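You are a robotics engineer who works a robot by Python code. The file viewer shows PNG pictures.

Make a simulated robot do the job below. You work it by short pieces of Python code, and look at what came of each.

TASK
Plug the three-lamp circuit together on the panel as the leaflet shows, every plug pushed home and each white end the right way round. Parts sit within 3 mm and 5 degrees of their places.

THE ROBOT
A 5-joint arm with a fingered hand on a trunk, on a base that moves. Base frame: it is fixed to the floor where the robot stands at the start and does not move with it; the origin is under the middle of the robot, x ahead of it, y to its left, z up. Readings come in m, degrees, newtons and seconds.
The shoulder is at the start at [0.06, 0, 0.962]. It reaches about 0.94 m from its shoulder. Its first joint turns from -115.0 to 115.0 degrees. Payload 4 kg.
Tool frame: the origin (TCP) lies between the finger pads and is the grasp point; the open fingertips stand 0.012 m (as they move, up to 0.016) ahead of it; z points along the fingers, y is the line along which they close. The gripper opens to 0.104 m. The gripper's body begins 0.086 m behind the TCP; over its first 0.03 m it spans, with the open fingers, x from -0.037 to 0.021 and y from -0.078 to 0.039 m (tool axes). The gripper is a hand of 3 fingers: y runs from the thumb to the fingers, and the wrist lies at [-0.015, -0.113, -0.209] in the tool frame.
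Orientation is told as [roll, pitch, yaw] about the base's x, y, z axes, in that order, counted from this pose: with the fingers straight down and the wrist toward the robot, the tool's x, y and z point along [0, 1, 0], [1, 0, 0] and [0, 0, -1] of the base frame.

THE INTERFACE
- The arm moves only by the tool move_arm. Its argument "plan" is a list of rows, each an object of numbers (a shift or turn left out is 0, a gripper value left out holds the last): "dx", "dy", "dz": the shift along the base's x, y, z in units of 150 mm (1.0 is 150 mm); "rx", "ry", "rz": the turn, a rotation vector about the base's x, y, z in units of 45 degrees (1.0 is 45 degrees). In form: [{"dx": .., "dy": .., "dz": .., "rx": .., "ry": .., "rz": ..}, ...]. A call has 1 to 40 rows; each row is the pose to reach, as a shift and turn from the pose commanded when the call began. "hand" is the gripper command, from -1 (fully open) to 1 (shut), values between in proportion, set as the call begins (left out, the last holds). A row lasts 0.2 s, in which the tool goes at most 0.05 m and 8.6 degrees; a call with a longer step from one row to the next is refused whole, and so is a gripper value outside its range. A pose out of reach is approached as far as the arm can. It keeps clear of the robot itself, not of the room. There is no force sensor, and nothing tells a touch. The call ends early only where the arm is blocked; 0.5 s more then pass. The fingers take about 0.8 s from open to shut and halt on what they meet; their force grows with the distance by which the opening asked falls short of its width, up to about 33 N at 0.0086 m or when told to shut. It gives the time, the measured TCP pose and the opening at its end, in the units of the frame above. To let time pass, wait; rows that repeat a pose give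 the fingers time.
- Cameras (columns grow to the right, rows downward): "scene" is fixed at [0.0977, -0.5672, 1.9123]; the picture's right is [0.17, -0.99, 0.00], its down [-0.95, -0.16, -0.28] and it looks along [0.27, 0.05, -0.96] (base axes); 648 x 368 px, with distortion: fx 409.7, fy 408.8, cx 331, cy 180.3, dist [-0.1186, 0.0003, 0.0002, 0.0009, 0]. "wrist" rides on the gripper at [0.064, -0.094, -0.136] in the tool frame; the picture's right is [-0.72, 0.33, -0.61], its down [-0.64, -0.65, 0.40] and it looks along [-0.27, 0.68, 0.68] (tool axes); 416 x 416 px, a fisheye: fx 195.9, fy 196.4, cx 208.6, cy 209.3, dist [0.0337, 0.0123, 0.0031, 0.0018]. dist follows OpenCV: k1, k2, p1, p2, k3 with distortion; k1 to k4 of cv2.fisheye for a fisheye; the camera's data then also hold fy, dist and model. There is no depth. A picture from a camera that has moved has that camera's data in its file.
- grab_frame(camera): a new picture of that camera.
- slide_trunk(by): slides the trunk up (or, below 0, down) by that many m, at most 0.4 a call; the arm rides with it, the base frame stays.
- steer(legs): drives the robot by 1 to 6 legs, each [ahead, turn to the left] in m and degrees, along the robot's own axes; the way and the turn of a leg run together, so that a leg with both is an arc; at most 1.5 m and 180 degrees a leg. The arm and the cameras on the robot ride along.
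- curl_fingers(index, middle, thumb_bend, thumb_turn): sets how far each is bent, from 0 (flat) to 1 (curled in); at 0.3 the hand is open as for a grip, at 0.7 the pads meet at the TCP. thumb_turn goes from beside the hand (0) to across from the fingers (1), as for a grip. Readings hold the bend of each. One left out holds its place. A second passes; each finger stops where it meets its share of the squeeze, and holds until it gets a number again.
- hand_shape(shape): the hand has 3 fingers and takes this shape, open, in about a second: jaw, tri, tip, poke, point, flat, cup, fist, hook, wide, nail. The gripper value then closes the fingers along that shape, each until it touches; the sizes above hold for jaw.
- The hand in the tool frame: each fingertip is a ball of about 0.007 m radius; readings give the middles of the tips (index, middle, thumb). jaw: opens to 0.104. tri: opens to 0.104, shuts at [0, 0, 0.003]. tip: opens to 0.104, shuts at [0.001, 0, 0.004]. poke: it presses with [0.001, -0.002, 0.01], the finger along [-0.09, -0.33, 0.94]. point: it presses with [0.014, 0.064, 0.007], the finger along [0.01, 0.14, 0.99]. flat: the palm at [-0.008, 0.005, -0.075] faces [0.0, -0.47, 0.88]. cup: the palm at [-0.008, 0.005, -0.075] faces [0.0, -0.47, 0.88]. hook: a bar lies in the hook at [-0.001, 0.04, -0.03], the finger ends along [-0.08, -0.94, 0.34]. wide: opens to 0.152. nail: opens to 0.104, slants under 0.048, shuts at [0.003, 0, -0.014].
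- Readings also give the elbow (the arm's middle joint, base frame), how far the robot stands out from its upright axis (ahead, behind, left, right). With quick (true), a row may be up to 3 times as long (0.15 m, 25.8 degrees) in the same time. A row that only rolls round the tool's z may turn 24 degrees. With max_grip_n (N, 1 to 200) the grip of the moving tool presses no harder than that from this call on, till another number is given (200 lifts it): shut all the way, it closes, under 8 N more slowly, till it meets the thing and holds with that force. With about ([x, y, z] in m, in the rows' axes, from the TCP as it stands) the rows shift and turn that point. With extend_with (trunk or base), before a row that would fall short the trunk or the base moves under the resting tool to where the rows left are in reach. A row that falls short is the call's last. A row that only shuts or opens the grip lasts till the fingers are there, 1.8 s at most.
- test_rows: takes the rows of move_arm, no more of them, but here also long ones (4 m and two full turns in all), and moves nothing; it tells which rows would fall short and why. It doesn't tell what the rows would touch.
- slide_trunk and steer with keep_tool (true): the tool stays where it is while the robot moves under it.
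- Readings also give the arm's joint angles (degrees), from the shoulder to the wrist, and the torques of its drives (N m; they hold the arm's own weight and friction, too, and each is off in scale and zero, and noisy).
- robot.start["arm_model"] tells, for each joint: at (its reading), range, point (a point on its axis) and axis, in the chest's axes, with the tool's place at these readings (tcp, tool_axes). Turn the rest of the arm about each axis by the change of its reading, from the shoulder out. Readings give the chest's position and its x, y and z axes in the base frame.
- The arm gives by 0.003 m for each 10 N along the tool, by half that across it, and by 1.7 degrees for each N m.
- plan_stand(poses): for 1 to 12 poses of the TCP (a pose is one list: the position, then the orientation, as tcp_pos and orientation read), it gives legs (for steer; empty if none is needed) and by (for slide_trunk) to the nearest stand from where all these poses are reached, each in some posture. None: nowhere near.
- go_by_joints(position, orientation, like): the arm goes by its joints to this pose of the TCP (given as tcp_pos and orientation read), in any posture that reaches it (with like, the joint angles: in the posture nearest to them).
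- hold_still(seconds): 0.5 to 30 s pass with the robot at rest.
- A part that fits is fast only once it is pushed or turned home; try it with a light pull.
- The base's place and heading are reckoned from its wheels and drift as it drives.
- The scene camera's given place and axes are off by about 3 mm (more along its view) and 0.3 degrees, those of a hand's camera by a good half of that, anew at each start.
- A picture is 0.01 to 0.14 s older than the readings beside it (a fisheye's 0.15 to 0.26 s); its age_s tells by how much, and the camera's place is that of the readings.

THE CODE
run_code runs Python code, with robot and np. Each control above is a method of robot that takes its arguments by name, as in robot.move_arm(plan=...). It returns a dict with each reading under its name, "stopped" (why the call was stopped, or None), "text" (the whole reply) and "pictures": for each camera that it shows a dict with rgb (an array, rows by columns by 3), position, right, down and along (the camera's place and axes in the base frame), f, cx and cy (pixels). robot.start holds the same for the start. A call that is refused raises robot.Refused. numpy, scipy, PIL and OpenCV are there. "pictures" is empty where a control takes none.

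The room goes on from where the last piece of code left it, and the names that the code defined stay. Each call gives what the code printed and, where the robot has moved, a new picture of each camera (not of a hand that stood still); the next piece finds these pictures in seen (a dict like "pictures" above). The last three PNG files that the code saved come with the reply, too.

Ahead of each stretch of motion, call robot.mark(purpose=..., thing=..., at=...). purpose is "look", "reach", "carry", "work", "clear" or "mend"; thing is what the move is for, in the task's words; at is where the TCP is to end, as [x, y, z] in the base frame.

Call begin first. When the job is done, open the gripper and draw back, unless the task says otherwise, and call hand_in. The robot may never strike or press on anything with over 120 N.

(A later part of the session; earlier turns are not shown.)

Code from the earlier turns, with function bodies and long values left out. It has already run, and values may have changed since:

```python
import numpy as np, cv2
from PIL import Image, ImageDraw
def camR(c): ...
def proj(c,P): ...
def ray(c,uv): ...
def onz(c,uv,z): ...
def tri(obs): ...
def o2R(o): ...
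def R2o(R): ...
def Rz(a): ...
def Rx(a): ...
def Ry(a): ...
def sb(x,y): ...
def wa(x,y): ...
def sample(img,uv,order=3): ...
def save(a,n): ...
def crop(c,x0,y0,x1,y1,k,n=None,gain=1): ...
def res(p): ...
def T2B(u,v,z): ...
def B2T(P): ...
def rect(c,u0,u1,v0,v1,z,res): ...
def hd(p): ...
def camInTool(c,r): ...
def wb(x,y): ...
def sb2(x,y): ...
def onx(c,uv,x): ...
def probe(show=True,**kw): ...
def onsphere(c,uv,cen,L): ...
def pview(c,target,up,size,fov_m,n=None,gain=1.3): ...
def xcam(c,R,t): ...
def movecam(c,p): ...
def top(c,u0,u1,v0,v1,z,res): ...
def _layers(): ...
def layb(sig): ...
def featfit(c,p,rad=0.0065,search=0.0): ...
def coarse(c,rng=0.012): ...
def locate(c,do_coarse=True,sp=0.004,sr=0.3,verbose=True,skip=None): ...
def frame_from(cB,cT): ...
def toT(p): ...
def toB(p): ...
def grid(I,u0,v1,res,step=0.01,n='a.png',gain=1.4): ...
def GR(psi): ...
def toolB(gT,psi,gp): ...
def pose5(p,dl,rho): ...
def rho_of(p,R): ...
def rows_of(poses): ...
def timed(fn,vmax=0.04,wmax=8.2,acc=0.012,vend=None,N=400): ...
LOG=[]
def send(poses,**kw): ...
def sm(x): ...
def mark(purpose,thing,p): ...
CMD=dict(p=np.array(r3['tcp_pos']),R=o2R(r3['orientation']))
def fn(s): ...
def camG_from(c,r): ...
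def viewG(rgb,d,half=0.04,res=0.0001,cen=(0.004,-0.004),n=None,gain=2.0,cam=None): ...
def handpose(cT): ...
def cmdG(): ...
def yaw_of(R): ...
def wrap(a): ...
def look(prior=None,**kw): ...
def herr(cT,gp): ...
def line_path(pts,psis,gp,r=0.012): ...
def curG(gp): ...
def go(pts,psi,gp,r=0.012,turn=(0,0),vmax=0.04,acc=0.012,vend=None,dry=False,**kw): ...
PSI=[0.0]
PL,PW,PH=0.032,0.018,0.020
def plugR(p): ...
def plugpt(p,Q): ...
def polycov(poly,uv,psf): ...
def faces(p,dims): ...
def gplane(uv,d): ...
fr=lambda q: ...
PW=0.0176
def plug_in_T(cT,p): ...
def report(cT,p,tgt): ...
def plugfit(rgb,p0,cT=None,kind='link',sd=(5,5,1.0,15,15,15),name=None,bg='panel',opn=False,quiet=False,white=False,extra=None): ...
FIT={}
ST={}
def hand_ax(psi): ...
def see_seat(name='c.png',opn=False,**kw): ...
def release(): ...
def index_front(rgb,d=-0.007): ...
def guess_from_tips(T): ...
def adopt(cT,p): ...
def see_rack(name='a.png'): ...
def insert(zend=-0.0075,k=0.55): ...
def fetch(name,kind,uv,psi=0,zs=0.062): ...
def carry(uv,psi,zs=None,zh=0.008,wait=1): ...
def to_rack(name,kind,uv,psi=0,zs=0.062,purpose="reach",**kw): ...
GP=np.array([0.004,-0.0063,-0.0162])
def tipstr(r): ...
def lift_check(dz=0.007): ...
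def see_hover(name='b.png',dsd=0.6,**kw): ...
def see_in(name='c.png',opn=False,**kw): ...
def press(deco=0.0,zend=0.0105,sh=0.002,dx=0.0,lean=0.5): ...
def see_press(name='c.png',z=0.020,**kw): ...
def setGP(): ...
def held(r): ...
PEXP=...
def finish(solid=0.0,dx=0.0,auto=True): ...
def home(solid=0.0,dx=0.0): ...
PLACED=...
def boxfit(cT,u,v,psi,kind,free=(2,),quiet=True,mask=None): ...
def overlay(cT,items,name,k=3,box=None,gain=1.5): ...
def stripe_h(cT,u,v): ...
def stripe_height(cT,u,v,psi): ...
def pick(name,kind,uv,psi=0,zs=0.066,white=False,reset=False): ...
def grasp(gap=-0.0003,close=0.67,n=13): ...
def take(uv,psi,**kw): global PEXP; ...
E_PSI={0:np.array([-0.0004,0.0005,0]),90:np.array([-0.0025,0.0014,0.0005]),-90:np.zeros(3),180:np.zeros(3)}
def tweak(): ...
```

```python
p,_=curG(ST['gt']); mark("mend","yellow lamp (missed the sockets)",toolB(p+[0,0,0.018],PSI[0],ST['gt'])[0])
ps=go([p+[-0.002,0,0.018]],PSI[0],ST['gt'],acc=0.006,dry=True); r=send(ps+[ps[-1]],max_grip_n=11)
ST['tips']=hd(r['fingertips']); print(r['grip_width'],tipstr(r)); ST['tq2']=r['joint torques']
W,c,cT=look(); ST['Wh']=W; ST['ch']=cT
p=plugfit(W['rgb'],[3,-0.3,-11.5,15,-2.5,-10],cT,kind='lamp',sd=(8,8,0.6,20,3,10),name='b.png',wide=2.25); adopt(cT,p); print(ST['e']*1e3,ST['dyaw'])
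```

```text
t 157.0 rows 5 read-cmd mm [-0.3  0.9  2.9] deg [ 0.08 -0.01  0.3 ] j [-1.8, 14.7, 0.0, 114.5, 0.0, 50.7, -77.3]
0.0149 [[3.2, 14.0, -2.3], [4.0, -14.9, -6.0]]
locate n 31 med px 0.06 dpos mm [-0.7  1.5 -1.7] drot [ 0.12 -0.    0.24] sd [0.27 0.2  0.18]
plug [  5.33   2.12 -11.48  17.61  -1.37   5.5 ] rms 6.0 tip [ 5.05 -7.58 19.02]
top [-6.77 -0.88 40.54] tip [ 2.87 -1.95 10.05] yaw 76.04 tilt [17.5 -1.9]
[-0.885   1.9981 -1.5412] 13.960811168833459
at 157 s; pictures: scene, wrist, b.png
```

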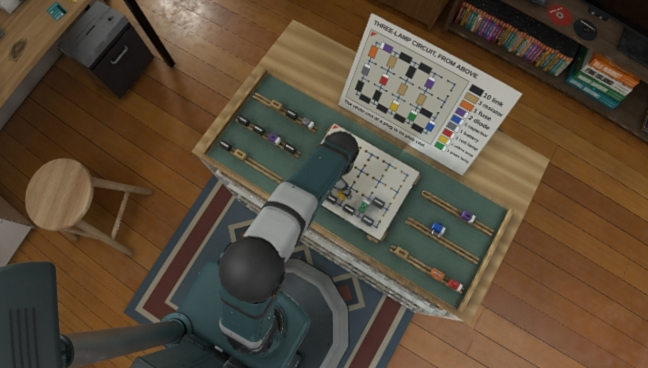

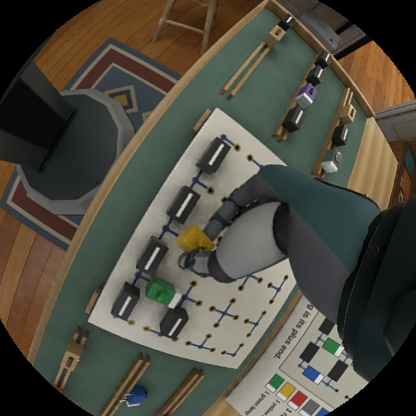

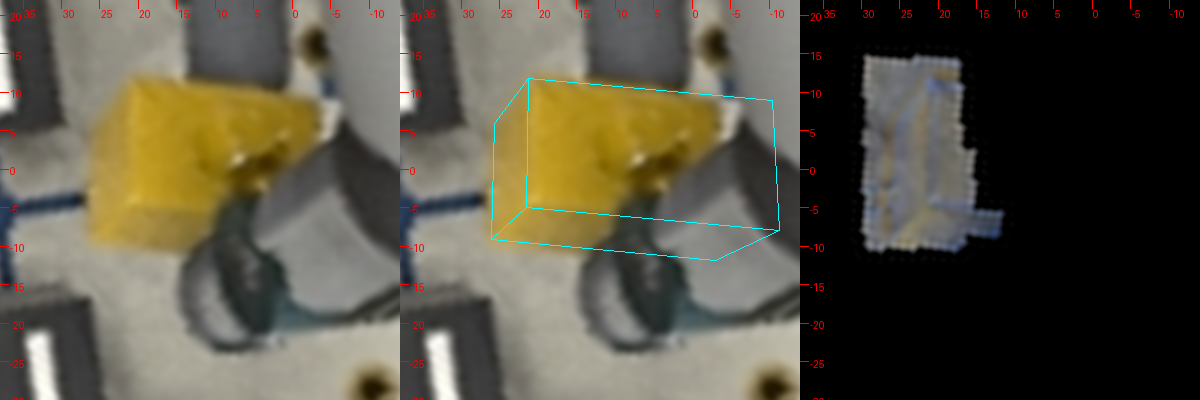

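```python
pf=open('lib9.py').read()
pf=pf.replace("C['end']+C['near']+C['far'],C['end']*gh]","C['end']+C['near']+C['far'],C['end']*gh,C['near']*0.05]")
pf=pf.replace("else: hm=(x>-1)&~((x<17.0)&(h<-8.5))&~((x<12.5)&(h<-5.0))&~((x<7)&(h<0.5))",
 "else:\n        dx_=ST.get('tips',np.zeros((3,3)))[2][0]*1e3-4; dh_=max(0,ST.get('tips',np.full((3,3),-.018))[2][1]*1e3+18)\n        hm=(x>-1)&~((x<17.5+dx_)&(h<-8.5+dh_))&~((x<13+dx_)&(h<-5.0+dh_))&~((x<7.5+dx_)&(h<0.5+dh_))")
open('lib9.py','w').write(pf); exec(pf)
p=plugfit(W['rgb'],p,cT,kind='lamp',sd=(8,8,0.6,20,3,10),name='a.png',wide=0.75); adopt(cT,p)
def align(z=0.008):
    t=ST['tgt']-ST['e']+[0,0,z]
    ps=go([t],PSI[0]+ST['dyaw'],ST['gt'],acc=0.01,dry=True); r=send(ps+[ps[-1]]); PSI[0]+=ST['dyaw']
    ST['tips']=hd(r['fingertips']); print(r['grip_width'],tipstr(r))
    W,c,cT=look(); ST['Wh']=W; ST['ch']=cT
    p=plugfit(W['rgb'],ST['p'],cT,kind=ST['kind'],sd=(8,8,0.6,20,3,10),name='b.png',wide=2.25,white=ST.get('white',False)); adopt(cT,p); print(ST['e']*1e3,ST['dyaw'])
align()
```

```text
plug [  5.21   2.23 -11.42  17.89  -1.06   5.48] rms 5.0 tip [ 5.1  -7.61 19.03]
top [-6.87 -0.75 40.48] tip [ 2.89 -2.01 10.03] yaw 76.06 tilt [17.7 -2.3]
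t 158.6 rows 7 read-cmd mm [-0.7  0.1  3.9] deg [ 0.16  0.01 -0.08] j [-3.0, 13.5, 0.0, 116.4, 0.0, 49.8, -89.7]
0.0149 [[3.2, 14.0, -2.3], [4.0, -14.9, -6.0]]
locate n 33 med px 0.07 dpos mm [-1.9  0.2 -1. ] drot [ 0.27  0.05 -0.34] sd [0.25 0.21 0.22]
plug [  5.17   1.97 -11.27  18.68  -0.58   6.52] rms 7.4 tip [ 5.44 -8.28 19.05]
top [-10.31  -2.04  39.16] tip [-0.11 -1.28  8.84] yaw 88.34 tilt [18.6  1.4]
[-1.689   0.9949 -0.6818] 1.6582598891098428
at 159 s; pictures: scene, wrist, a.png, b.png
```

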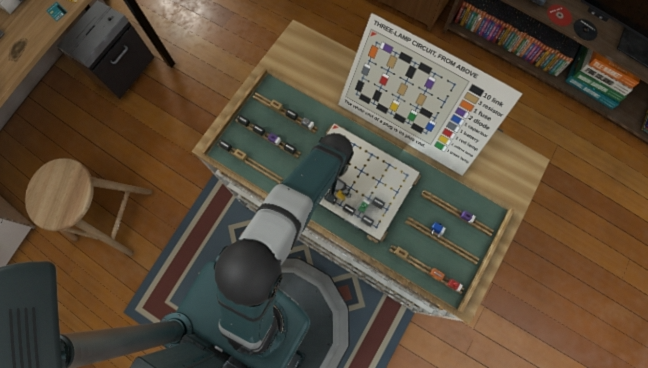

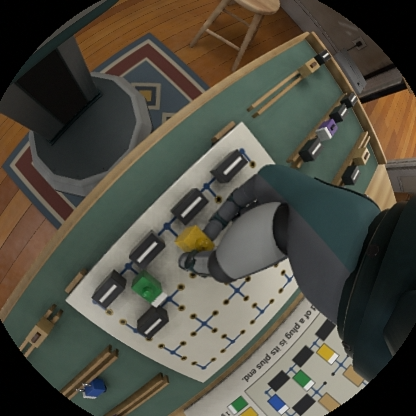

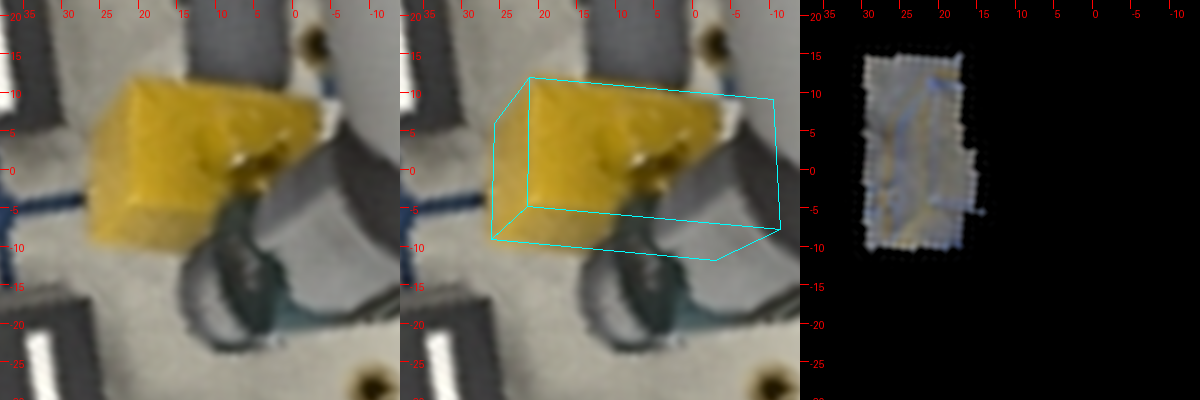

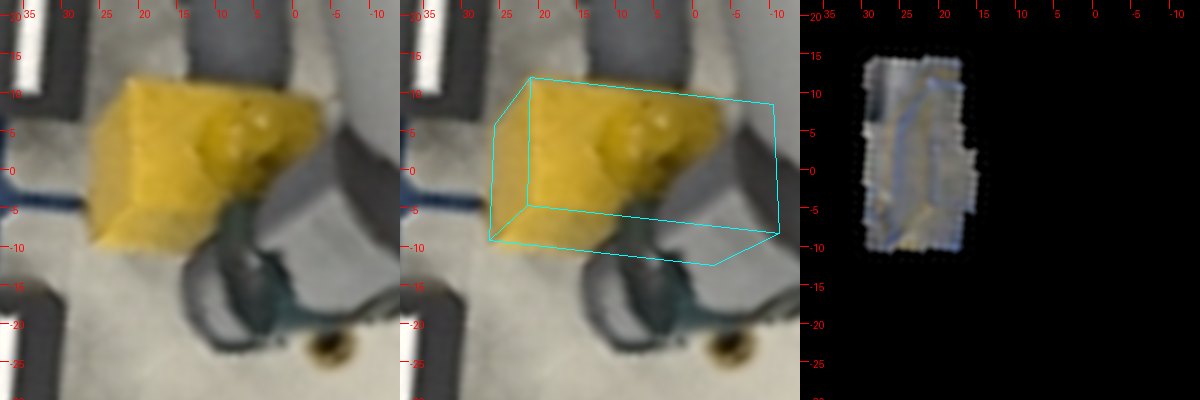

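```python
gt=ST['gt']; t=ST['tgt']-ST['e']+[0,-0.0005,0]; up=-ST['lean'].copy(); up[2]=0
mark("work","yellow lamp (plug in)",toolB(t+up*0.55+[0,0,-0.008],PSI[0],gt)[0])
ps1=PSI[0]+ST['dyaw']*0.7
ps=[toolB(t+[0,0,0.006],ps1,gt),toolB(t+[0,0,0.003],ps1,gt),toolB(t+[0,0,0.0],ps1,gt),toolB(t+up*0.12+[0,0,-0.0025],ps1,gt)]
r=send(ps+[ps[-1]]); PSI[0]=ps1; ST['tips']=hd(r['fingertips']); print(r['grip_width'],tipstr(r),'dtq',np.round(np.array(r['joint torques'])-ST['tq'],1))
W,c,cT=look()
p=plugfit(W['rgb'],ST['p']+[0,-0.5,-0.5,-3,0,0],cT,kind='lamp',sd=(8,8,0.6,20,3,10),name='b.png',wide=2.25); report(cT,p,ST['tgt']); print(herr(cT,gt)[0]*1e3)
```

```text
t 159.9 rows 5 read-cmd mm [-0.1  0.2  3.6] deg [ 0.25 -0.07 -0.18] j [-2.8, 14.6, 0.0, 117.1, 0.0, 48.1, -90.9]
0.0149 [[3.2, 14.0, -2.3], [4.0, -14.9, -6.0]] dtq [ 0.4  1.   0.1  0.1  0.   0.  -0. ]
locate n 32 med px 0.07 dpos mm [-1.8  0.7  0. ] drot [ 0.21  0.03 -0.23] sd [0.23 0.21 0.26]
plug [  5.19   1.94 -11.59  18.09  -0.34   6.62] rms 6.4 tip [ 5.58 -7.98 18.83]
top [-8.92 -1.04 29.08] tip [ 0.97 -0.24 -1.34] yaw 89.52 tilt [18.   1.4]
[-1.6601  1.3353  0.2577]
at 160 s; pictures: scene, wrist, b.png
```

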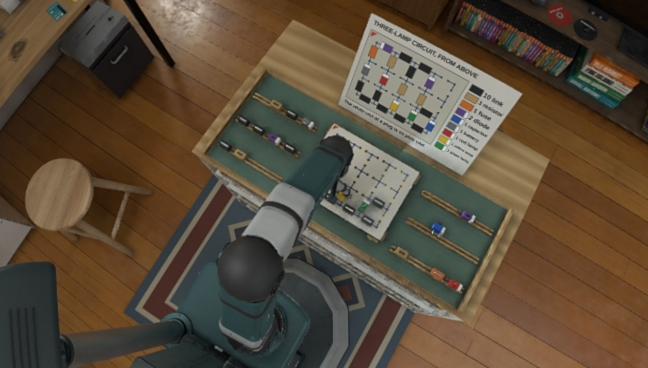

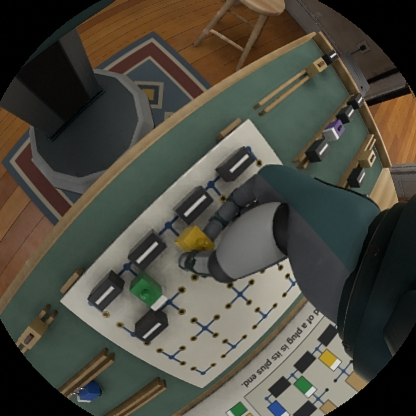

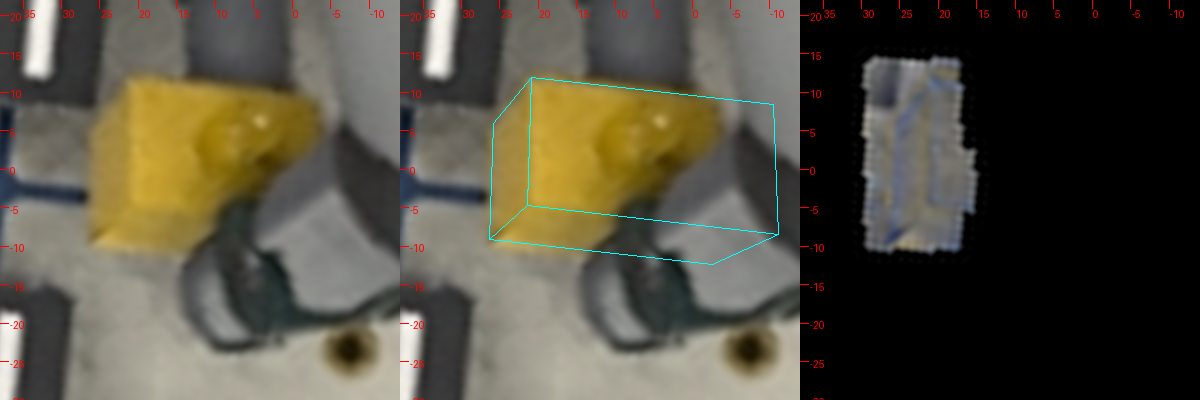

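```python
ps=[toolB(t+up*k+[0,0,z],ps1,gt) for k,z in((0.2,-0.0045),(0.4,-0.006),(0.58,-0.007),(0.65,-0.008))]
r=send(ps+[ps[-1]]); ST['tips']=hd(r['fingertips']); print(r['grip_width'],tipstr(r),'dtq',np.round(np.array(r['joint torques'])-ST['tq'],1))
W,c,cT=look(); g0=guess_from_tips(ST['tips']); print(g0)
p=plugfit(W['rgb'],[5.2,g0[1],-13,8,0,6],cT,kind='lamp',sd=(8,8,0.6,20,3,10),name='b.png',wide=2.25); a,b,y=report(cT,p,ST['tgt']); print(herr(cT,gt)[0]*1e3)
```

```text
t 161.4 rows 5 read-cmd mm [ 0.1 -0.7  7.1] deg [ 0.15  0.12 -0.24] j [-2.1, 14.9, 0.0, 117.3, 0.0, 47.6, -91.5]
0.0162 [[2.8, 12.9, -4.3], [-4.2, -16.2, -7.1]] dtq [ 0.8  2.4  0.   0.6  0.  -0.6 -0.2]
locate n 31 med px 0.06 dpos mm [-2.6  0.   2.1] drot [ 0.19  0.06 -0.27] sd [0.24 0.2  0.24]
[  1.3     -1.3892 -11.6938   5.431   -1.       2.    ]
plug [  2.42  -0.12 -12.95  12.48   3.05  -9.59] rms 6.1 tip [ 3.52 -7.14 18.25]
top [-2.6   1.63 26.97] tip [ 4.47  1.4  -4.24] yaw 105.81 tilt [12.8 -0.4]
[-2.5113  0.6156  2.2672]
at 161 s; pictures: scene, wrist, b.png
```

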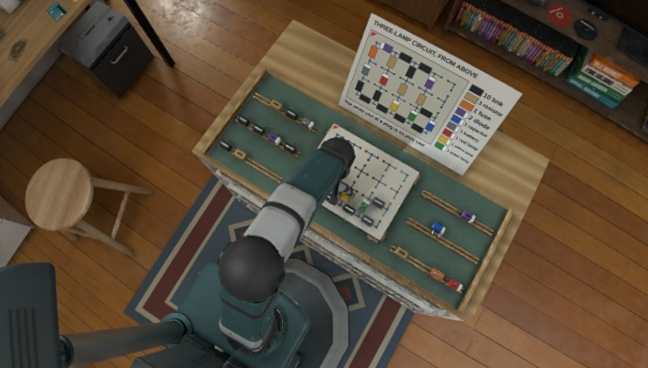

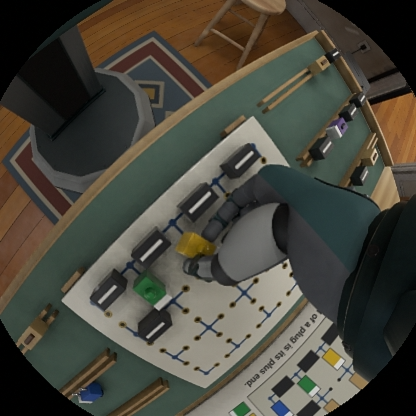

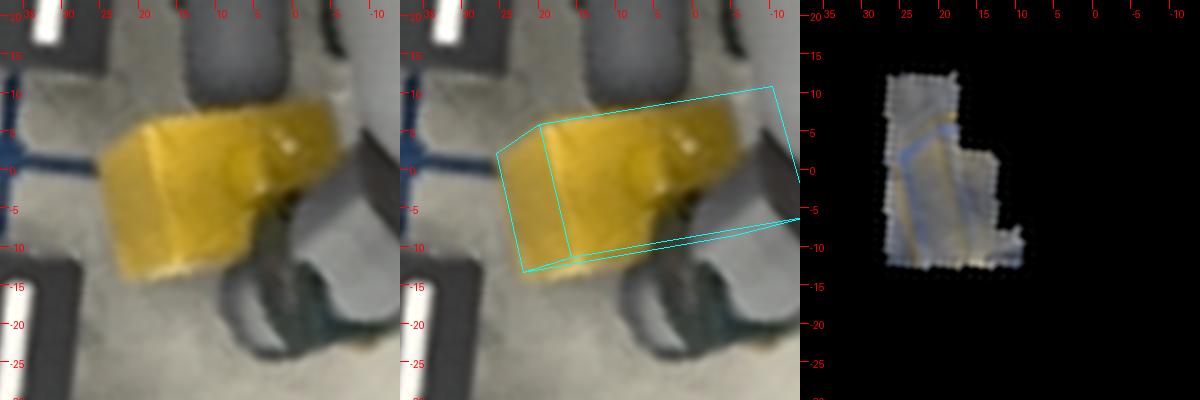

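```python
import inspect
W,c,cT=look()
crop(W,0,0,416,416,2,'a.png',1.3)
S=robot.grab_frame(camera='scene')['pictures']['scene']
crop(S,0,0,648,368,2,'b.png',1.0)
viewG(W['rgb'],-0.013,half=0.04,res=0.0001,n='c.png',gain=1.4)
```

```text
locate n 31 med px 0.06 dpos mm [-2.6  0.   2.1] drot [ 0.2   0.06 -0.27] sd [0.24 0.2  0.24]
at 161 s; pictures: a.png, b.png, c.png
```

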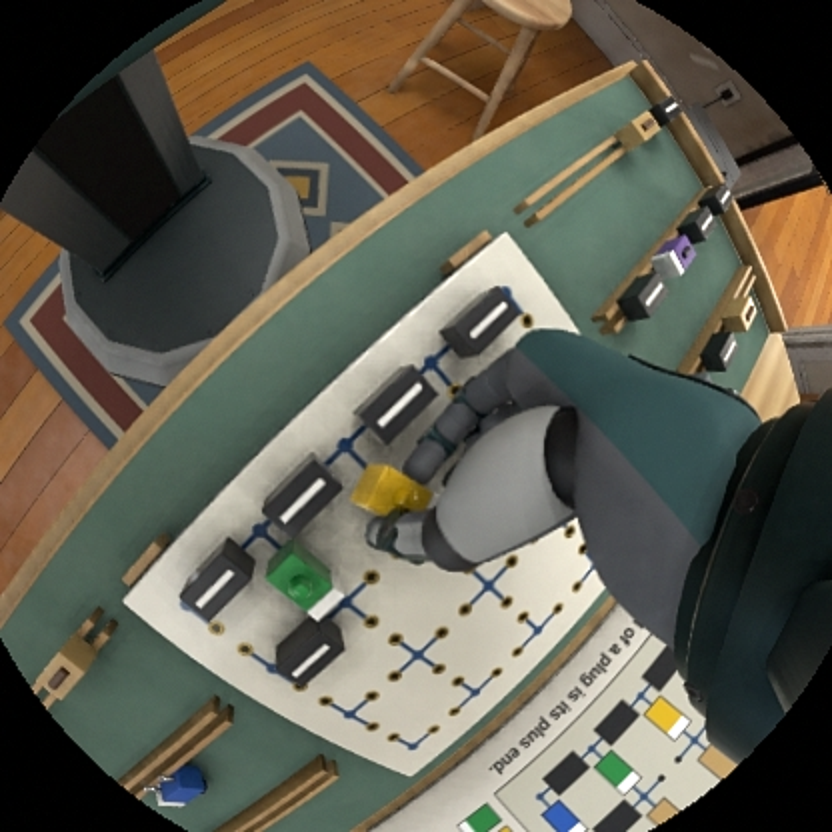

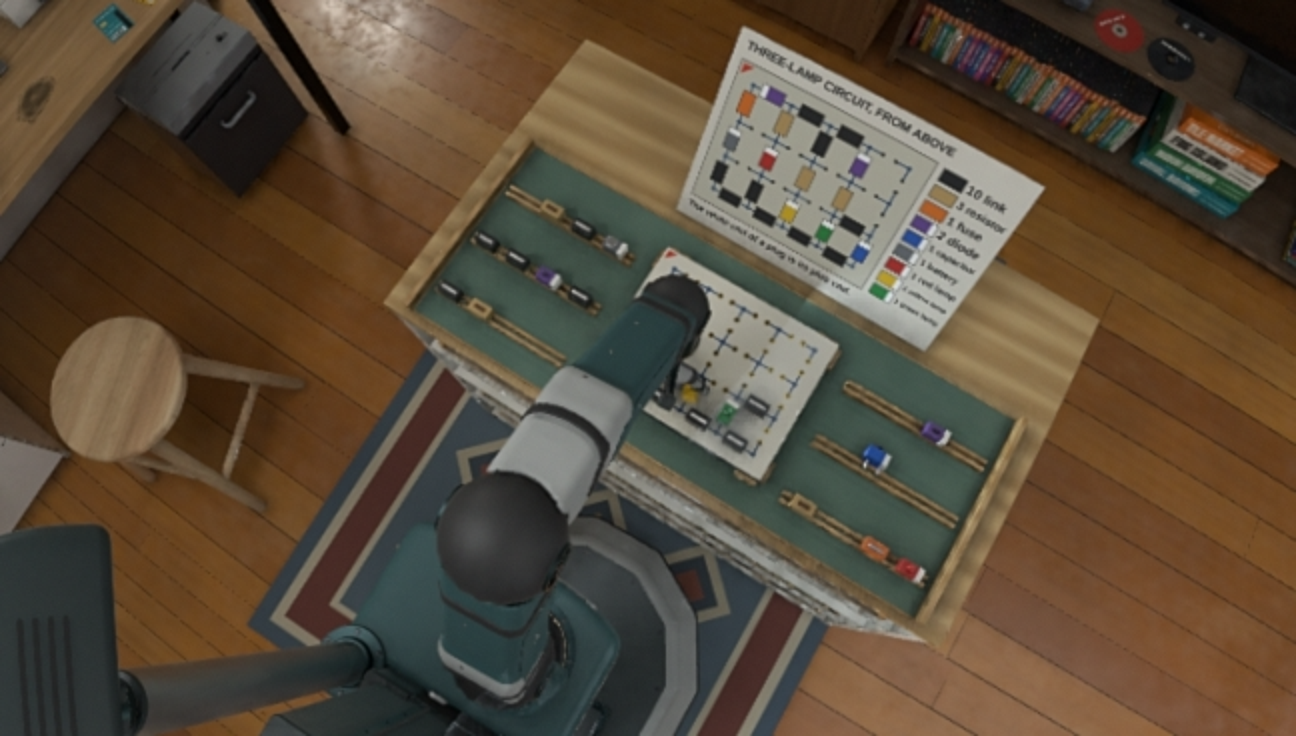

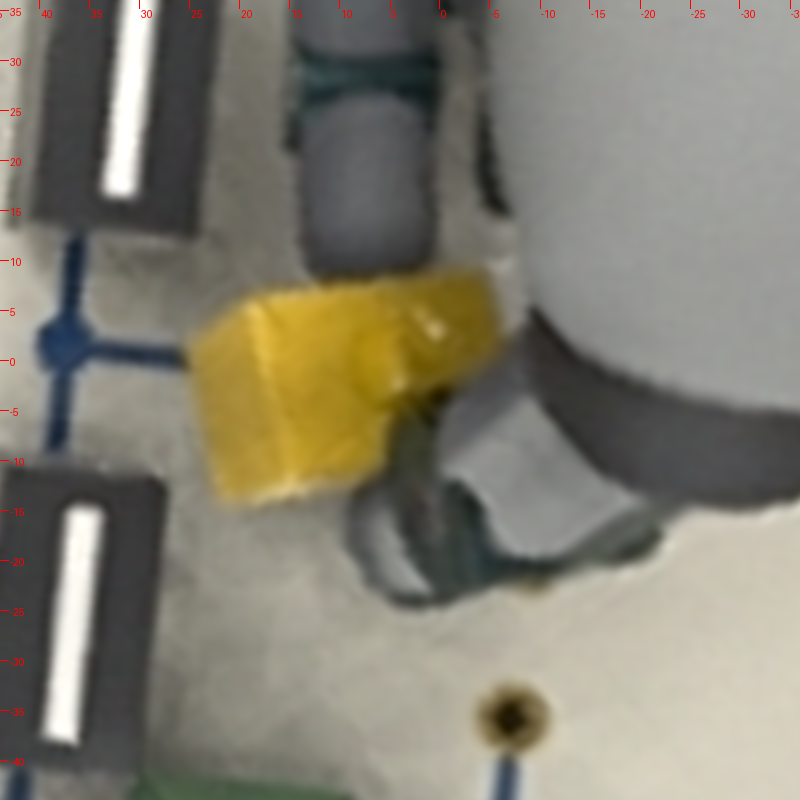

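```python
for i,(p,R,r) in enumerate(LOG):
    t=hd(r['fingertips'])*1e3; g=toT(p)*1e3
    print(i,'%.1f'%r['clock'],np.round(g).astype(int).tolist(),'w %.1f'%(r['grip_width']*1e3),'I',np.round(t[0],1).tolist(),'T',np.round(t[2],1).tolist(),r['bend'] if 'bend' in r else '')
print(LOG[-1][2]['text'])
```

```text
0 17.1 [257, -105, 52] w 11.1 I [3.2, 15.0, -4.8] T [3.1, -3.7, -20.5] [0.74, 0.93, 0.5, 1.0]
1 21.1 [265, -104, -8] w 31.5 I [4.3, 11.4, -9.5] T [10.1, -32.4, -21.2] [0.76, 0.93, 0.39, 0.98]
2 24.5 [265, -103, 1] w 17.1 I [4.4, 12.9, -5.3] T [0.9, -18.8, -8.4] [0.75, 0.93, 0.63, 1.0]
3 26.8 [93, -83, 27] w 16.8 I [4.4, 12.9, -5.3] T [0.9, -18.8, -8.4] [0.75, 0.93, 0.64, 1.0]
4 28.2 [91, -78, 20] w 16.3 I [4.4, 12.9, -5.3] T [1.9, -18.3, -8.8] [0.75, 0.93, 0.64, 1.0]
5 29.4 [91, -81, 14] w 17.1 I [4.3, 13.0, -7.3] T [1.2, -18.5, -9.5] [0.76, 0.93, 0.64, 1.0]
6 30.6 [92, -83, 4] w 18.0 I [4.0, 11.8, -8.7] T [-1.2, -20.0, -10.3] [0.76, 0.93, 0.63, 1.0]
7 31.9 [89, -83, -1] w 18.0 I [4.1, 11.5, -8.8] T [1.5, -20.9, -9.6] [0.76, 0.93, 0.63, 1.0]
8 32.9 [90, -83, 7] w 18.0 I [3.8, 13.5, -5.6] T [1.7, -19.4, -8.8] [0.75, 0.93, 0.64, 1.0]
9 36.5 [209, 78, 16] w 27.0 I [4.4, 12.2, -6.7] T [3.5, -28.1, -16.4] [0.75, 0.93, 0.41, 1.0]
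10 37.7 [210, 73, -8] w 27.2 I [4.4, 12.2, -6.7] T [3.5, -28.1, -16.4] [0.75, 0.93, 0.41, 1.0]
11 41.9 [34, -80, 27] w 15.6 I [3.5, 15.7, -1.8] T [7.0, -14.3, -7.4] [0.74, 0.93, 0.64, 0.99]
12 45.1 [36, -84, 12] w 16.4 I [2.7, 14.7, -5.1] T [6.2, -15.0, -8.0] [0.75, 0.93, 0.46, 1.0]
13 47.0 [35, -86, 5] w 17.4 I [2.7, 14.7, -5.1] T [6.7, -17.8, -8.6] [0.75, 0.93, 0.44, 1.0]
14 48.1 [36, -82, 8] w 17.6 I [3.1, 14.6, -3.8] T [5.4, -17.3, -8.1] [0.74, 0.93, 0.65, 0.99]
15 51.5 [34, -113, 30] w 27.9 I [4.6, 13.9, -6.4] T [3.9, -28.0, -17.2] [0.75, 0.93, 0.49, 0.99]
16 52.8 [34, -113, 22] w 26.5 I [3.7, 13.4, -8.8] T [3.9, -28.0, -17.2] [0.76, 0.93, 0.42, 1.0]
17 56.4 [-199, -108, 23] w 43.6 I [4.8, 14.0, -9.0] T [3.7, -42.2, -26.6] [0.76, 0.93, 0.33, 0.99]
18 57.8 [-200, -106, -9] w 47.3 I [4.8, 14.0, -9.0] T [1.2, -45.1, -29.9] [0.76, 0.93, 0.32, 0.97]
19 61.2 [-199, -108, -10] w 19.9 I [3.8, 12.6, -7.3] T [2.4, -21.1, -10.7] [0.76, 0.93, 0.55, 1.0]
20 64.0 [-23, -79, 25] w 18.3 I [3.8, 12.6, -7.3] T [7.5, -20.1, -9.9] [0.76, 0.93, 0.44, 1.0]
21 65.8 [-22, -79, 8] w 19.4 I [3.3, 14.1, -8.9] T [10.2, -19.8, -9.1] [0.76, 0.93, 0.43, 0.99]
22 68.5 [-22, -81, 15] w 23.3 I [4.4, 13.1, -7.7] T [2.1, -24.8, -13.4] [0.76, 0.93, 0.41, 1.0]
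23 70.6 [-23, -83, 8] w 18.0 I [4.1, 13.8, -8.1] T [0.4, -19.1, -10.2] [0.76, 0.93, 0.44, 1.0]
24 73.7 [-23, -110, 18] w 20.9 I [5.4, 10.9, -14.2] T [-0.8, -23.7, -15.0] [0.79, 0.93, 0.42, 1.0]
25 76.2 [-253, -104, 21] w 0.3 I [3.8, 10.8, -9.0] T [3.0, 2.2, -17.5] [0.76, 0.93, 0.5, 1.0]
26 78.2 [-252, -105, -9] w 22.8 I [3.8, 10.8, -9.0] T [-0.3, -24.4, -15.9] [0.76, 0.93, 0.43, 1.0]
27 81.8 [-80, -78, 26] w 15.9 I [4.4, 13.9, -3.9] T [3.5, -17.2, -7.7] [0.75, 0.93, 0.64, 1.0]
28 83.3 [-78, -82, 9] w 17.3 I [4.2, 12.8, -7.9] T [-4.9, -18.7, -10.9] [0.76, 0.93, 0.53, 1.0]
29 86.5 [-80, -110, 18] w 29.3 I [4.7, 10.6, -14.2] T [0.3, -32.2, -20.1] [0.78, 0.93, 0.37, 1.0]
30 87.6 [-83, -110, 16] w 34.0 I [5.5, 10.4, -16.3] T [-1.2, -37.5, -24.6] [0.8, 0.93, 0.35, 1.0]
31 90.9 [263, -12, 26] w 0.2 I [4.9, 11.0, -9.4] T [1.5, 4.4, -15.6] [0.77, 0.97, 0.51, 1.0]
32 94.3 [263, -12, 26] w 4.2 I [2.4, 15.7, -5.6] T [2.2, 1.0, -18.4] [0.75, 0.93, 0.5, 1.0]
33 95.0 [263, -12, 23] w 0.1 I [4.1, 11.6, -6.8] T [2.7, 2.8, -15.4] [0.76, 0.93, 0.52, 1.0]
34 97.9 [263, -12, 23] w 4.9 I [3.8, 15.5, -5.0] T [2.8, 2.2, -18.2] [0.75, 0.93, 0.5, 1.0]
35 98.8 [263, -12, 23] w 0.1 I [3.8, 12.0, -7.3] T [2.4, 2.2, -16.2] [0.76, 0.95, 0.51, 1.0]
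36 101.4 [263, -12, 16] w 24.7 I [3.8, 10.3, -9.2] T [4.1, -28.1, -17.8] [0.77, 0.97, 0.38, 1.0]
37 102.6 [263, -14, -9] w 28.0 I [3.8, 10.3, -9.2] T [3.3, -29.7, -19.9] [0.77, 0.97, 0.39, 1.0]
38 108.2 [106, -52, 26] w 18.2 I [4.4, 11.2, -9.4] T [5.6, -21.5, -11.5] [0.77, 0.97, 0.44, 1.0]
39 112.7 [263, -12, 22] w 31.2 I [4.4, 11.2, -9.4] T [1.0, -33.7, -20.8] [0.77, 0.97, 0.38, 1.0]
40 114.5 [371, -11, 22] w 31.2 I [4.4, 11.2, -9.4] T [1.0, -33.7, -20.8] [0.77, 0.97, 0.38, 1.0]
41 115.5 [372, -13, -8] w 31.2 I [4.4, 11.2, -9.4] T [1.0, -33.7, -20.8] [0.77, 0.97, 0.38, 1.0]
42 117.9 [372, -14, -1] w 17.6 I [3.1, 13.6, -6.0] T [1.5, -19.0, -8.2] [0.75, 0.97, 0.67, 1.0]
43 121.7 [50, -51, 26] w 17.1 I [2.8, 14.1, -4.8] T [0.9, -17.8, -7.4] [0.75, 0.97, 0.68, 1.0]
44 123.2 [55, -52, 9] w 17.4 I [4.3, 12.9, -7.3] T [-0.5, -19.0, -9.7] [0.76, 0.97, 0.63, 1.0]
45 126.9 [85, -56, 36] w 28.1 I [4.9, 12.8, -10.2] T [1.5, -28.6, -18.5] [0.77, 0.97, 0.37, 1.0]
46 128.0 [83, -56, 26] w 26.3 I [5.3, 11.8, -13.4] T [1.5, -28.6, -18.5] [0.78, 0.97, 0.38, 1.0]
47 131.6 [263, 79, 22] w 28.9 I [4.8, 13.7, -8.2] T [1.5, -28.6, -18.5] [0.76, 0.97, 0.41, 1.0]
48 132.7 [262, 73, -7] w 29.3 I [4.8, 13.7, -8.2] T [1.1, -30.0, -18.8] [0.76, 0.97, 0.41, 1.0]
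49 135.0 [262, 72, 0] w 17.2 I [2.6, 15.3, -4.6] T [1.8, -16.9, -7.5] [0.74, 0.97, 0.65, 1.0]
50 137.7 [91, -24, 27] w 16.5 I [3.9, 16.7, -2.1] T [-1.3, -14.0, -5.0] [0.73, 0.97, 0.67, 1.0]
51 139.4 [90, -27, 12] w 17.4 I [4.0, 15.6, -7.2] T [0.9, -16.7, -7.2] [0.75, 0.97, 0.66, 1.0]
52 143.2 [93, -55, 18] w 29.1 I [4.7, 14.4, -11.6] T [2.3, -29.5, -18.8] [0.77, 0.97, 0.36, 1.0]
53 145.5 [209, -13, 23] w 0.0 I [4.0, 11.1, -8.2] T [2.7, 1.7, -17.5] [0.76, 0.93, 0.5, 1.0]
54 148.2 [209, -13, -7] w 26.0 I [4.0, 11.1, -8.2] T [1.5, -28.5, -18.3] [0.76, 0.93, 0.43, 1.0]
55 150.3 [209, -14, 0] w 16.0 I [2.9, 14.2, -2.3] T [-1.1, -15.9, -6.8] [0.74, 0.93, 0.67, 1.0]
56 154.3 [-4, -53, 27] w 15.6 I [2.8, 14.9, -1.2] T [-3.4, -14.3, -6.0] [0.73, 0.93, 0.67, 1.0]
57 155.8 [-1, -55, 13] w 15.8 I [2.8, 14.2, -3.3] T [-4.4, -15.3, -6.3] [0.74, 0.93, 0.67, 1.0]
58 157.0 [-3, -55, 31] w 14.9 I [3.2, 14.0, -2.3] T [4.0, -14.9, -6.0] [0.74, 0.93, 0.67, 1.0]
59 158.6 [-7, -55, 29] w 14.9 I [3.2, 14.0, -2.3] T [4.0, -14.9, -6.0] [0.74, 0.93, 0.67, 1.0]
60 159.9 [-6, -54, 17] w 14.9 I [3.2, 14.0, -2.3] T [4.0, -14.9, -6.0] [0.74, 0.93, 0.67, 1.0]
61 161.4 [-1, -54, 12] w 16.2 I [2.8, 12.9, -4.3] T [-4.2, -16.2, -7.1] [0.75, 0.93, 0.66, 1.0]
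clock: 161.4
tcp_pos: [0.3715, -0.5576, 0.8391]
orientation: [-0.2, 36.9, 73.7]
grip_width: 0.0162
shape: fingers
bend: [0.75, 0.93, 0.66, 1.0]
fingertips: [[0.0028, 0.0077, -0.0112], [-0.0087, -0.0034, -0.0467], [-0.0042, -0.0172, 0.0041]]
joint angles: [-2.1, 14.9, 0.0, 117.3, 0.0, 47.6, -91.5]
joint torques: [0.74, -11.19, -0.27, -4.74, -0.05, -0.61, -0.07]
elbow: [0.1217, -0.4382, 1.2807]
joints allow a turn about the tool's z of: [10.0, -10.0]
trunk travel left (down, up): [-0.475, 0.515]
robot x, y, heading: [-0.0527, -0.3818, -19.7]
stands out: [0.517, 0.286, 0.326, 0.326]
chest position: [-0.0521, -0.382, 0.9655]
chest axes: [[0.9406, -0.3396, 0.0005], [0.3396, 0.9406, -0.0002], [-0.0005, 0.0003, 1.0]]
at 161 s; pictures: none, as the robot has not moved
```

```python
p,_=curG(GP)
mark("mend","yellow lamp",toolB(p+[0,0,0.017],PSI[0],GP)[0])
ps=[toolB(p+[0,0,z],PSI[0],GP) for z in (0.005,0.012,0.017,0.017)]
r=send(ps,max_grip_n=9); ST['tips']=hd(r['fingertips']); print(r['grip_width'],tipstr(r),r['joint torques']); ST['tq']=np.array(r['joint torques'])
W,c,cT=look(); ST['Wh']=W; ST['ch']=cT
for y0 in (-9,0,6):
    g0=np.array([3.5,0.5,-12,13,0,y0])
    p=plugfit(W['rgb'],g0,cT,kind='lamp',sd=(8,8,0.8,20,4,12),name='b.png',wide=2.25); report(cT,p,ST['tgt'])
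viewG(W['rgb'],-0.012,half=0.03,res=0.00008,n='c.png',gain=1.4)
```

```text
t 162.5 rows 4 read-cmd mm [0.1 1.1 3.6] deg [ 0.24  0.03 -0.18] j [-2.0, 13.5, 0.0, 116.4, 0.0, 49.9, -91.7]
0.0157 [[2.8, 12.9, -4.3], [2.1, -16.5, -8.0]] [-0.16, -12.52, -0.49, -5.66, -0.02, 0.0, 0.08]
locate n 32 med px 0.06 dpos mm [-1.2  0.7 -0.6] drot [ 0.26  0.05 -0.21] sd [0.27 0.2  0.2 ]
plug [  3.76   0.07 -12.25  13.79   2.58  -1.01] rms 5.9 tip [ 5.11 -7.56 18.8 ]
top [-1.33  1.11 40.64] tip [6.39 0.73 9.58] yaw 97.24 tilt [13.9 -0.7]
plug [  3.76   0.06 -12.25  13.84   2.57  -0.95] rms 5.9 tip [ 5.11 -7.6  18.79]
top [-1.32  1.11 40.64] tip [6.42 0.74 9.59] yaw 97.18 tilt [14.  -0.7]
plug [  3.76   0.05 -12.25  13.86   2.56  -0.9 ] rms 5.9 tip [ 5.11 -7.62 18.79]
top [-1.3   1.11 40.64] tip [6.44 0.74 9.59] yaw 97.12 tilt [14.  -0.7]
at 163 s; pictures: scene, wrist, b.png, c.png
```

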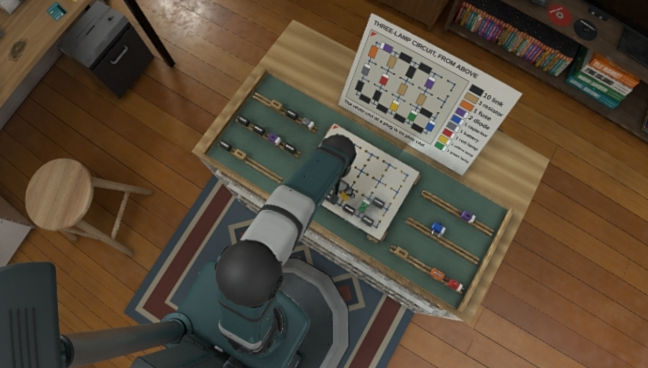

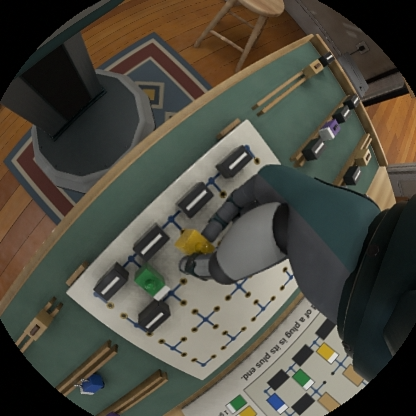

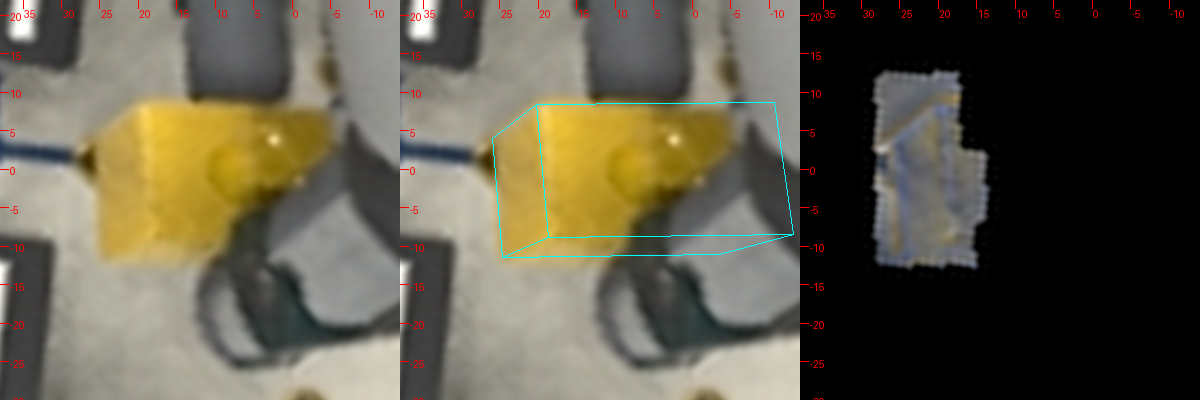

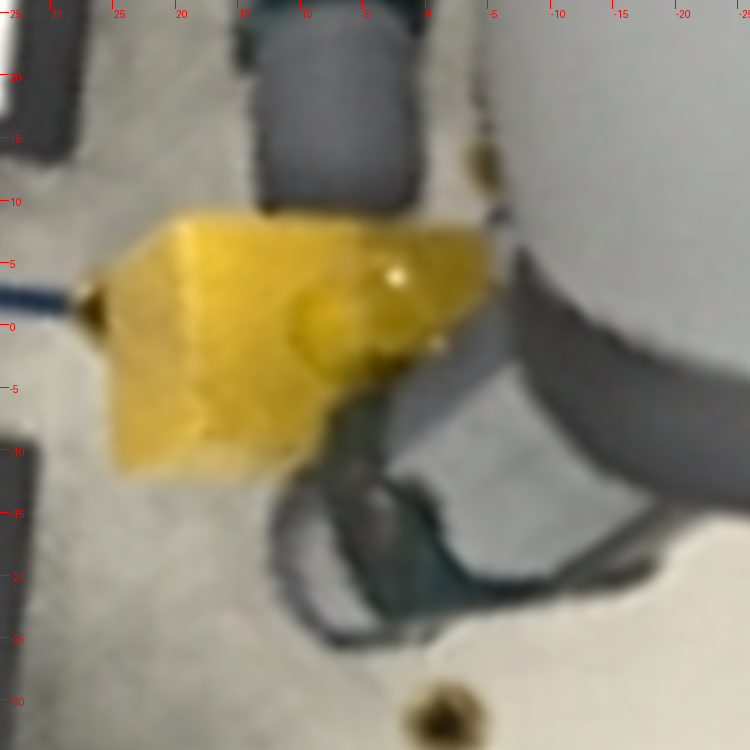

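```python
adopt(cT,p); print(ST['e']*1e3,ST['dyaw'])
mark("mend","yellow lamp",toolB(ST['tgt']-ST['e']+[0,0,0.006],PSI[0]+ST['dyaw'],ST['gt'])[0])
align(z=0.006)
```

```text
top [-1.3   1.11 40.64] tip [6.44 0.74 9.59] yaw 97.12 tilt [14.  -0.7]
[-1.1898  1.488  -0.352 ] -7.124463840884346
t 163.6 rows 5 read-cmd mm [1.  1.6 3.9] deg [ 0.16 -0.    0.09] j [-2.6, 14.6, 0.0, 115.5, 0.0, 49.8, -84.3]
0.0157 [[2.8, 12.9, -4.3], [2.1, -16.5, -8.0]]
locate n 32 med px 0.05 dpos mm [0.5 1.2 0.2] drot [0.14 0.   0.93] sd [0.26 0.19 0.19]
plug [  4.    -0.44 -12.38  13.98   1.97   1.03] rms 4.9 tip [ 5.16 -8.16 18.66]
top [-6.45  1.43 37.92] tip [1.27 0.39 6.88] yaw 89.22 tilt [14.  -1.9]
[-0.4532  1.9275  0.3954] 0.7783177833839829
at 164 s; pictures: scene, wrist, b.png
```

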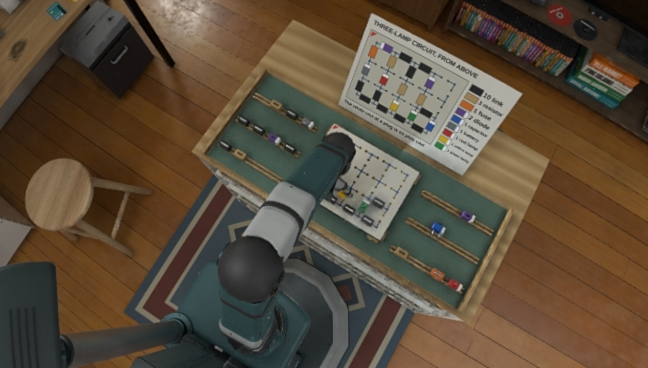

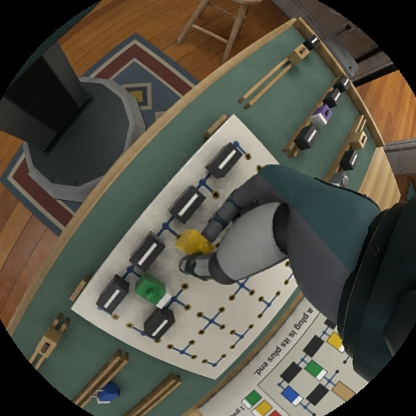

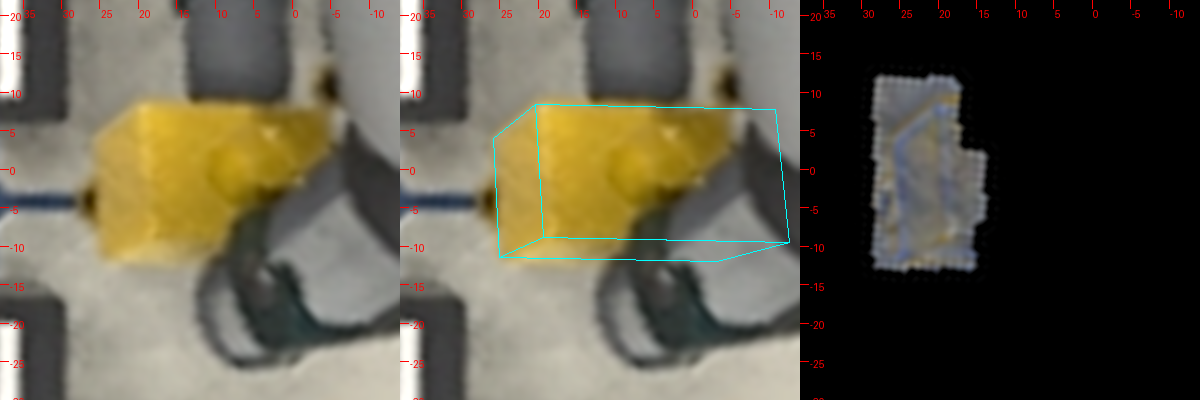

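```python
gt=ST['gt']; t=ST['tgt']-ST['e']+[-0.0004,0,0]
mark("work","yellow lamp (plug in)",toolB(t+[0,0,-0.0035],PSI[0],gt)[0])
ps=[toolB(t+[0,0,z],PSI[0],gt) for z in (0.004,0.001,-0.0015,-0.0035,-0.0035)]
r=send(ps); ST['tips']=hd(r['fingertips']); print(r['grip_width'],tipstr(r),np.round(np.array(r['joint torques'])-ST['tq'],1))
W,c,cT=look(); 
p=plugfit(W['rgb'],ST['p'],cT,kind='lamp',sd=(8,8,0.6,20,3,10),name='b.png',wide=2.25); report(cT,p,ST['tgt']); print(herr(cT,gt))
```

```text
t 164.7 rows 5 read-cmd mm [0.  1.1 4.6] deg [ 0.16 -0.    0.19] j [-2.9, 15.7, 0.0, 116.1, 0.0, 48.1, -84.1]
0.0157 [[2.8, 12.9, -4.3], [2.1, -16.5, -8.0]] [ 0.4 -0.5  0.3  0.1 -0.  -0.  -0. ]
locate n 31 med px 0.08 dpos mm [-1.7  2.   0.4] drot [0.22 0.03 0.12] sd [0.25 0.19 0.19]
plug [  3.99  -0.52 -12.67  14.97   1.81   1.34] rms 5.9 tip [ 5.09 -8.78 18.23]
top [-9.42  1.89 28.04] tip [-1.19  0.83 -2.87] yaw 88.08 tilt [14.9 -1.9]
(array([-0.0019,  0.0027,  0.0006]), array([0.2203, 0.0293, 0.1194]))
at 165 s; pictures: scene, wrist, b.png
```

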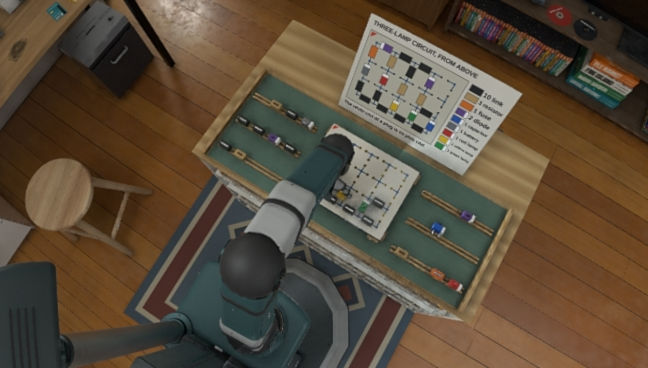

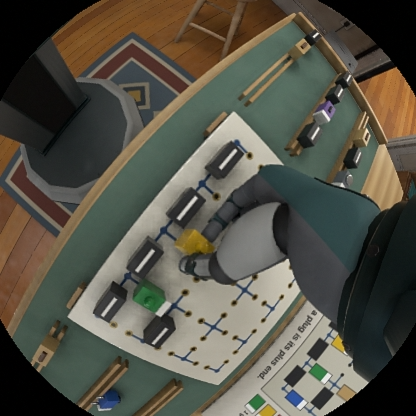

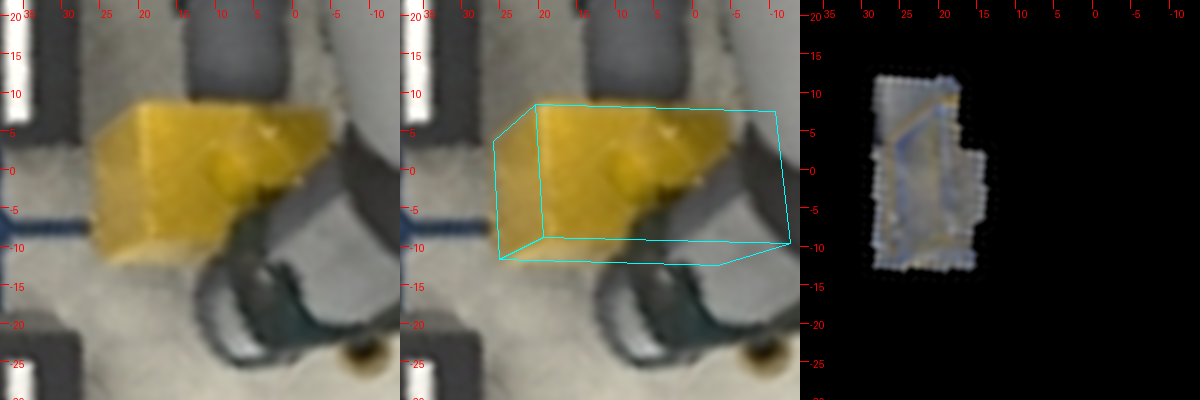

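```python
def sweep(pts,gt,psi=None):
    psi=PSI[0] if psi is None else psi
    ps=[toolB(q,psi,gt) for q in pts]; r=send(ps+[ps[-1]]); ST['tips']=hd(r['fingertips'])
    print(r['grip_width'],tipstr(r),'dtq',np.round(np.array(r['joint torques'])-ST['tq'],1)); return r
mark("work","yellow lamp (plug in)",toolB(t+[0.0065,-0.0005,-0.0095],PSI[0],gt)[0])
r=sweep([t+[0.0015,0,-0.0055],t+[0.004,-0.0003,-0.0075],t+[0.0065,-0.0005,-0.0095]],gt)
a,b=see_in('a.png')
```

```text
t 165.8 rows 4 read-cmd mm [-2.4  1.8  3.6] deg [ 0.16 -0.    0.19] j [-2.2, 16.0, 0.0, 116.5, 0.0, 47.3, -84.8]
0.0168 [[2.7, 14.5, -5.6], [1.3, -17.9, -7.3]] dtq [ 2.   1.3  0.2  1.9 -0.   0.3 -0.1]
locate n 30 med px 0.06 dpos mm [-4.5  2.1  0.9] drot [ 0.23 -0.02  0.25] sd [0.24 0.18 0.19]
plug [  4.93  -1.67 -16.43  10.47  -1.3    1.01] rms 5.6 tip [ 4.25 -7.49 15.03]
top [-4.63  0.6  26.37] tip [ 1.21  1.36 -5.08] yaw 88.55 tilt [10.5  1.4]
hand e [-4.68  2.89  1.18] [ 0.23 -0.02  0.25]
at 166 s; pictures: scene, wrist, a.png
```

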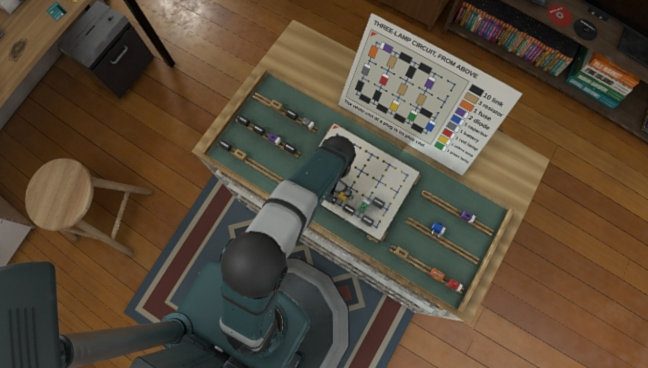

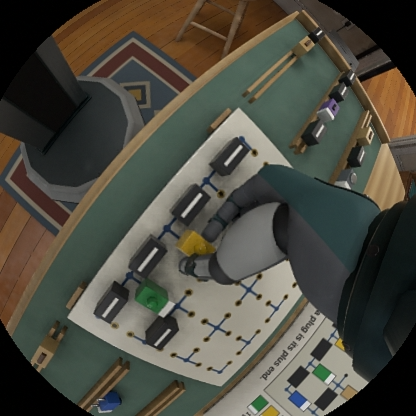

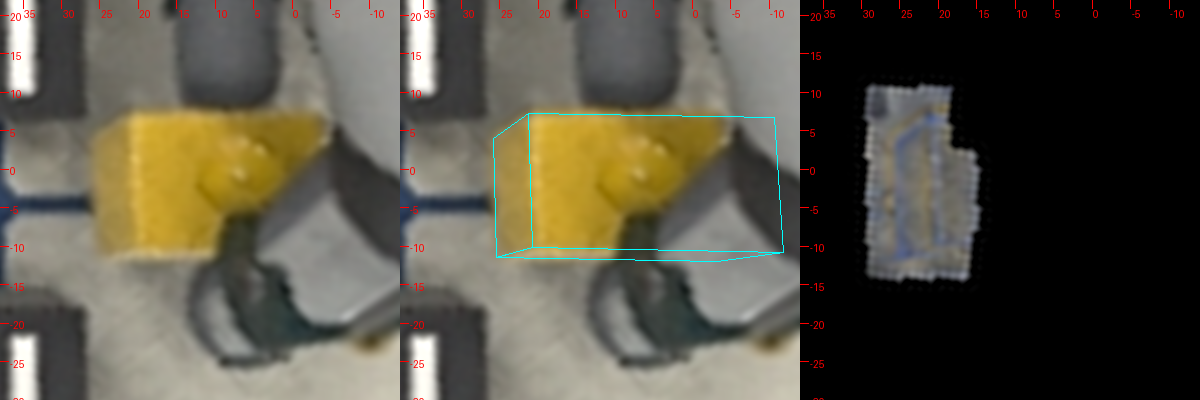

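```python
r=robot.curl_fingers(thumb_bend=0.50); print('open',r['grip_width'],tipstr(r)); ST['tips']=hd(r['fingertips'])
a,b=see_in('a.png',opn=True)
```

```text
open 0.032 [[2.7, 14.5, -5.6], [1.6, -30.5, -18.3]]
locate n 26 med px 0.05 dpos mm [-1.7  1.5 -0.8] drot [0.16 0.06 0.15] sd [0.3  0.19 0.19]
plug [  3.83  -5.22 -18.21  -4.25  -1.2   -1.8 ] rms 9.1 tip [ 3.2  -2.84 13.69]
top [ 1.65  0.85 26.31] tip [-0.76  1.59 -5.59] yaw 91.29 tilt [-4.3  1.3]
hand e [-2.02  2.03 -0.67] [0.16 0.06 0.15]
at 167 s; pictures: scene, wrist, a.png
```

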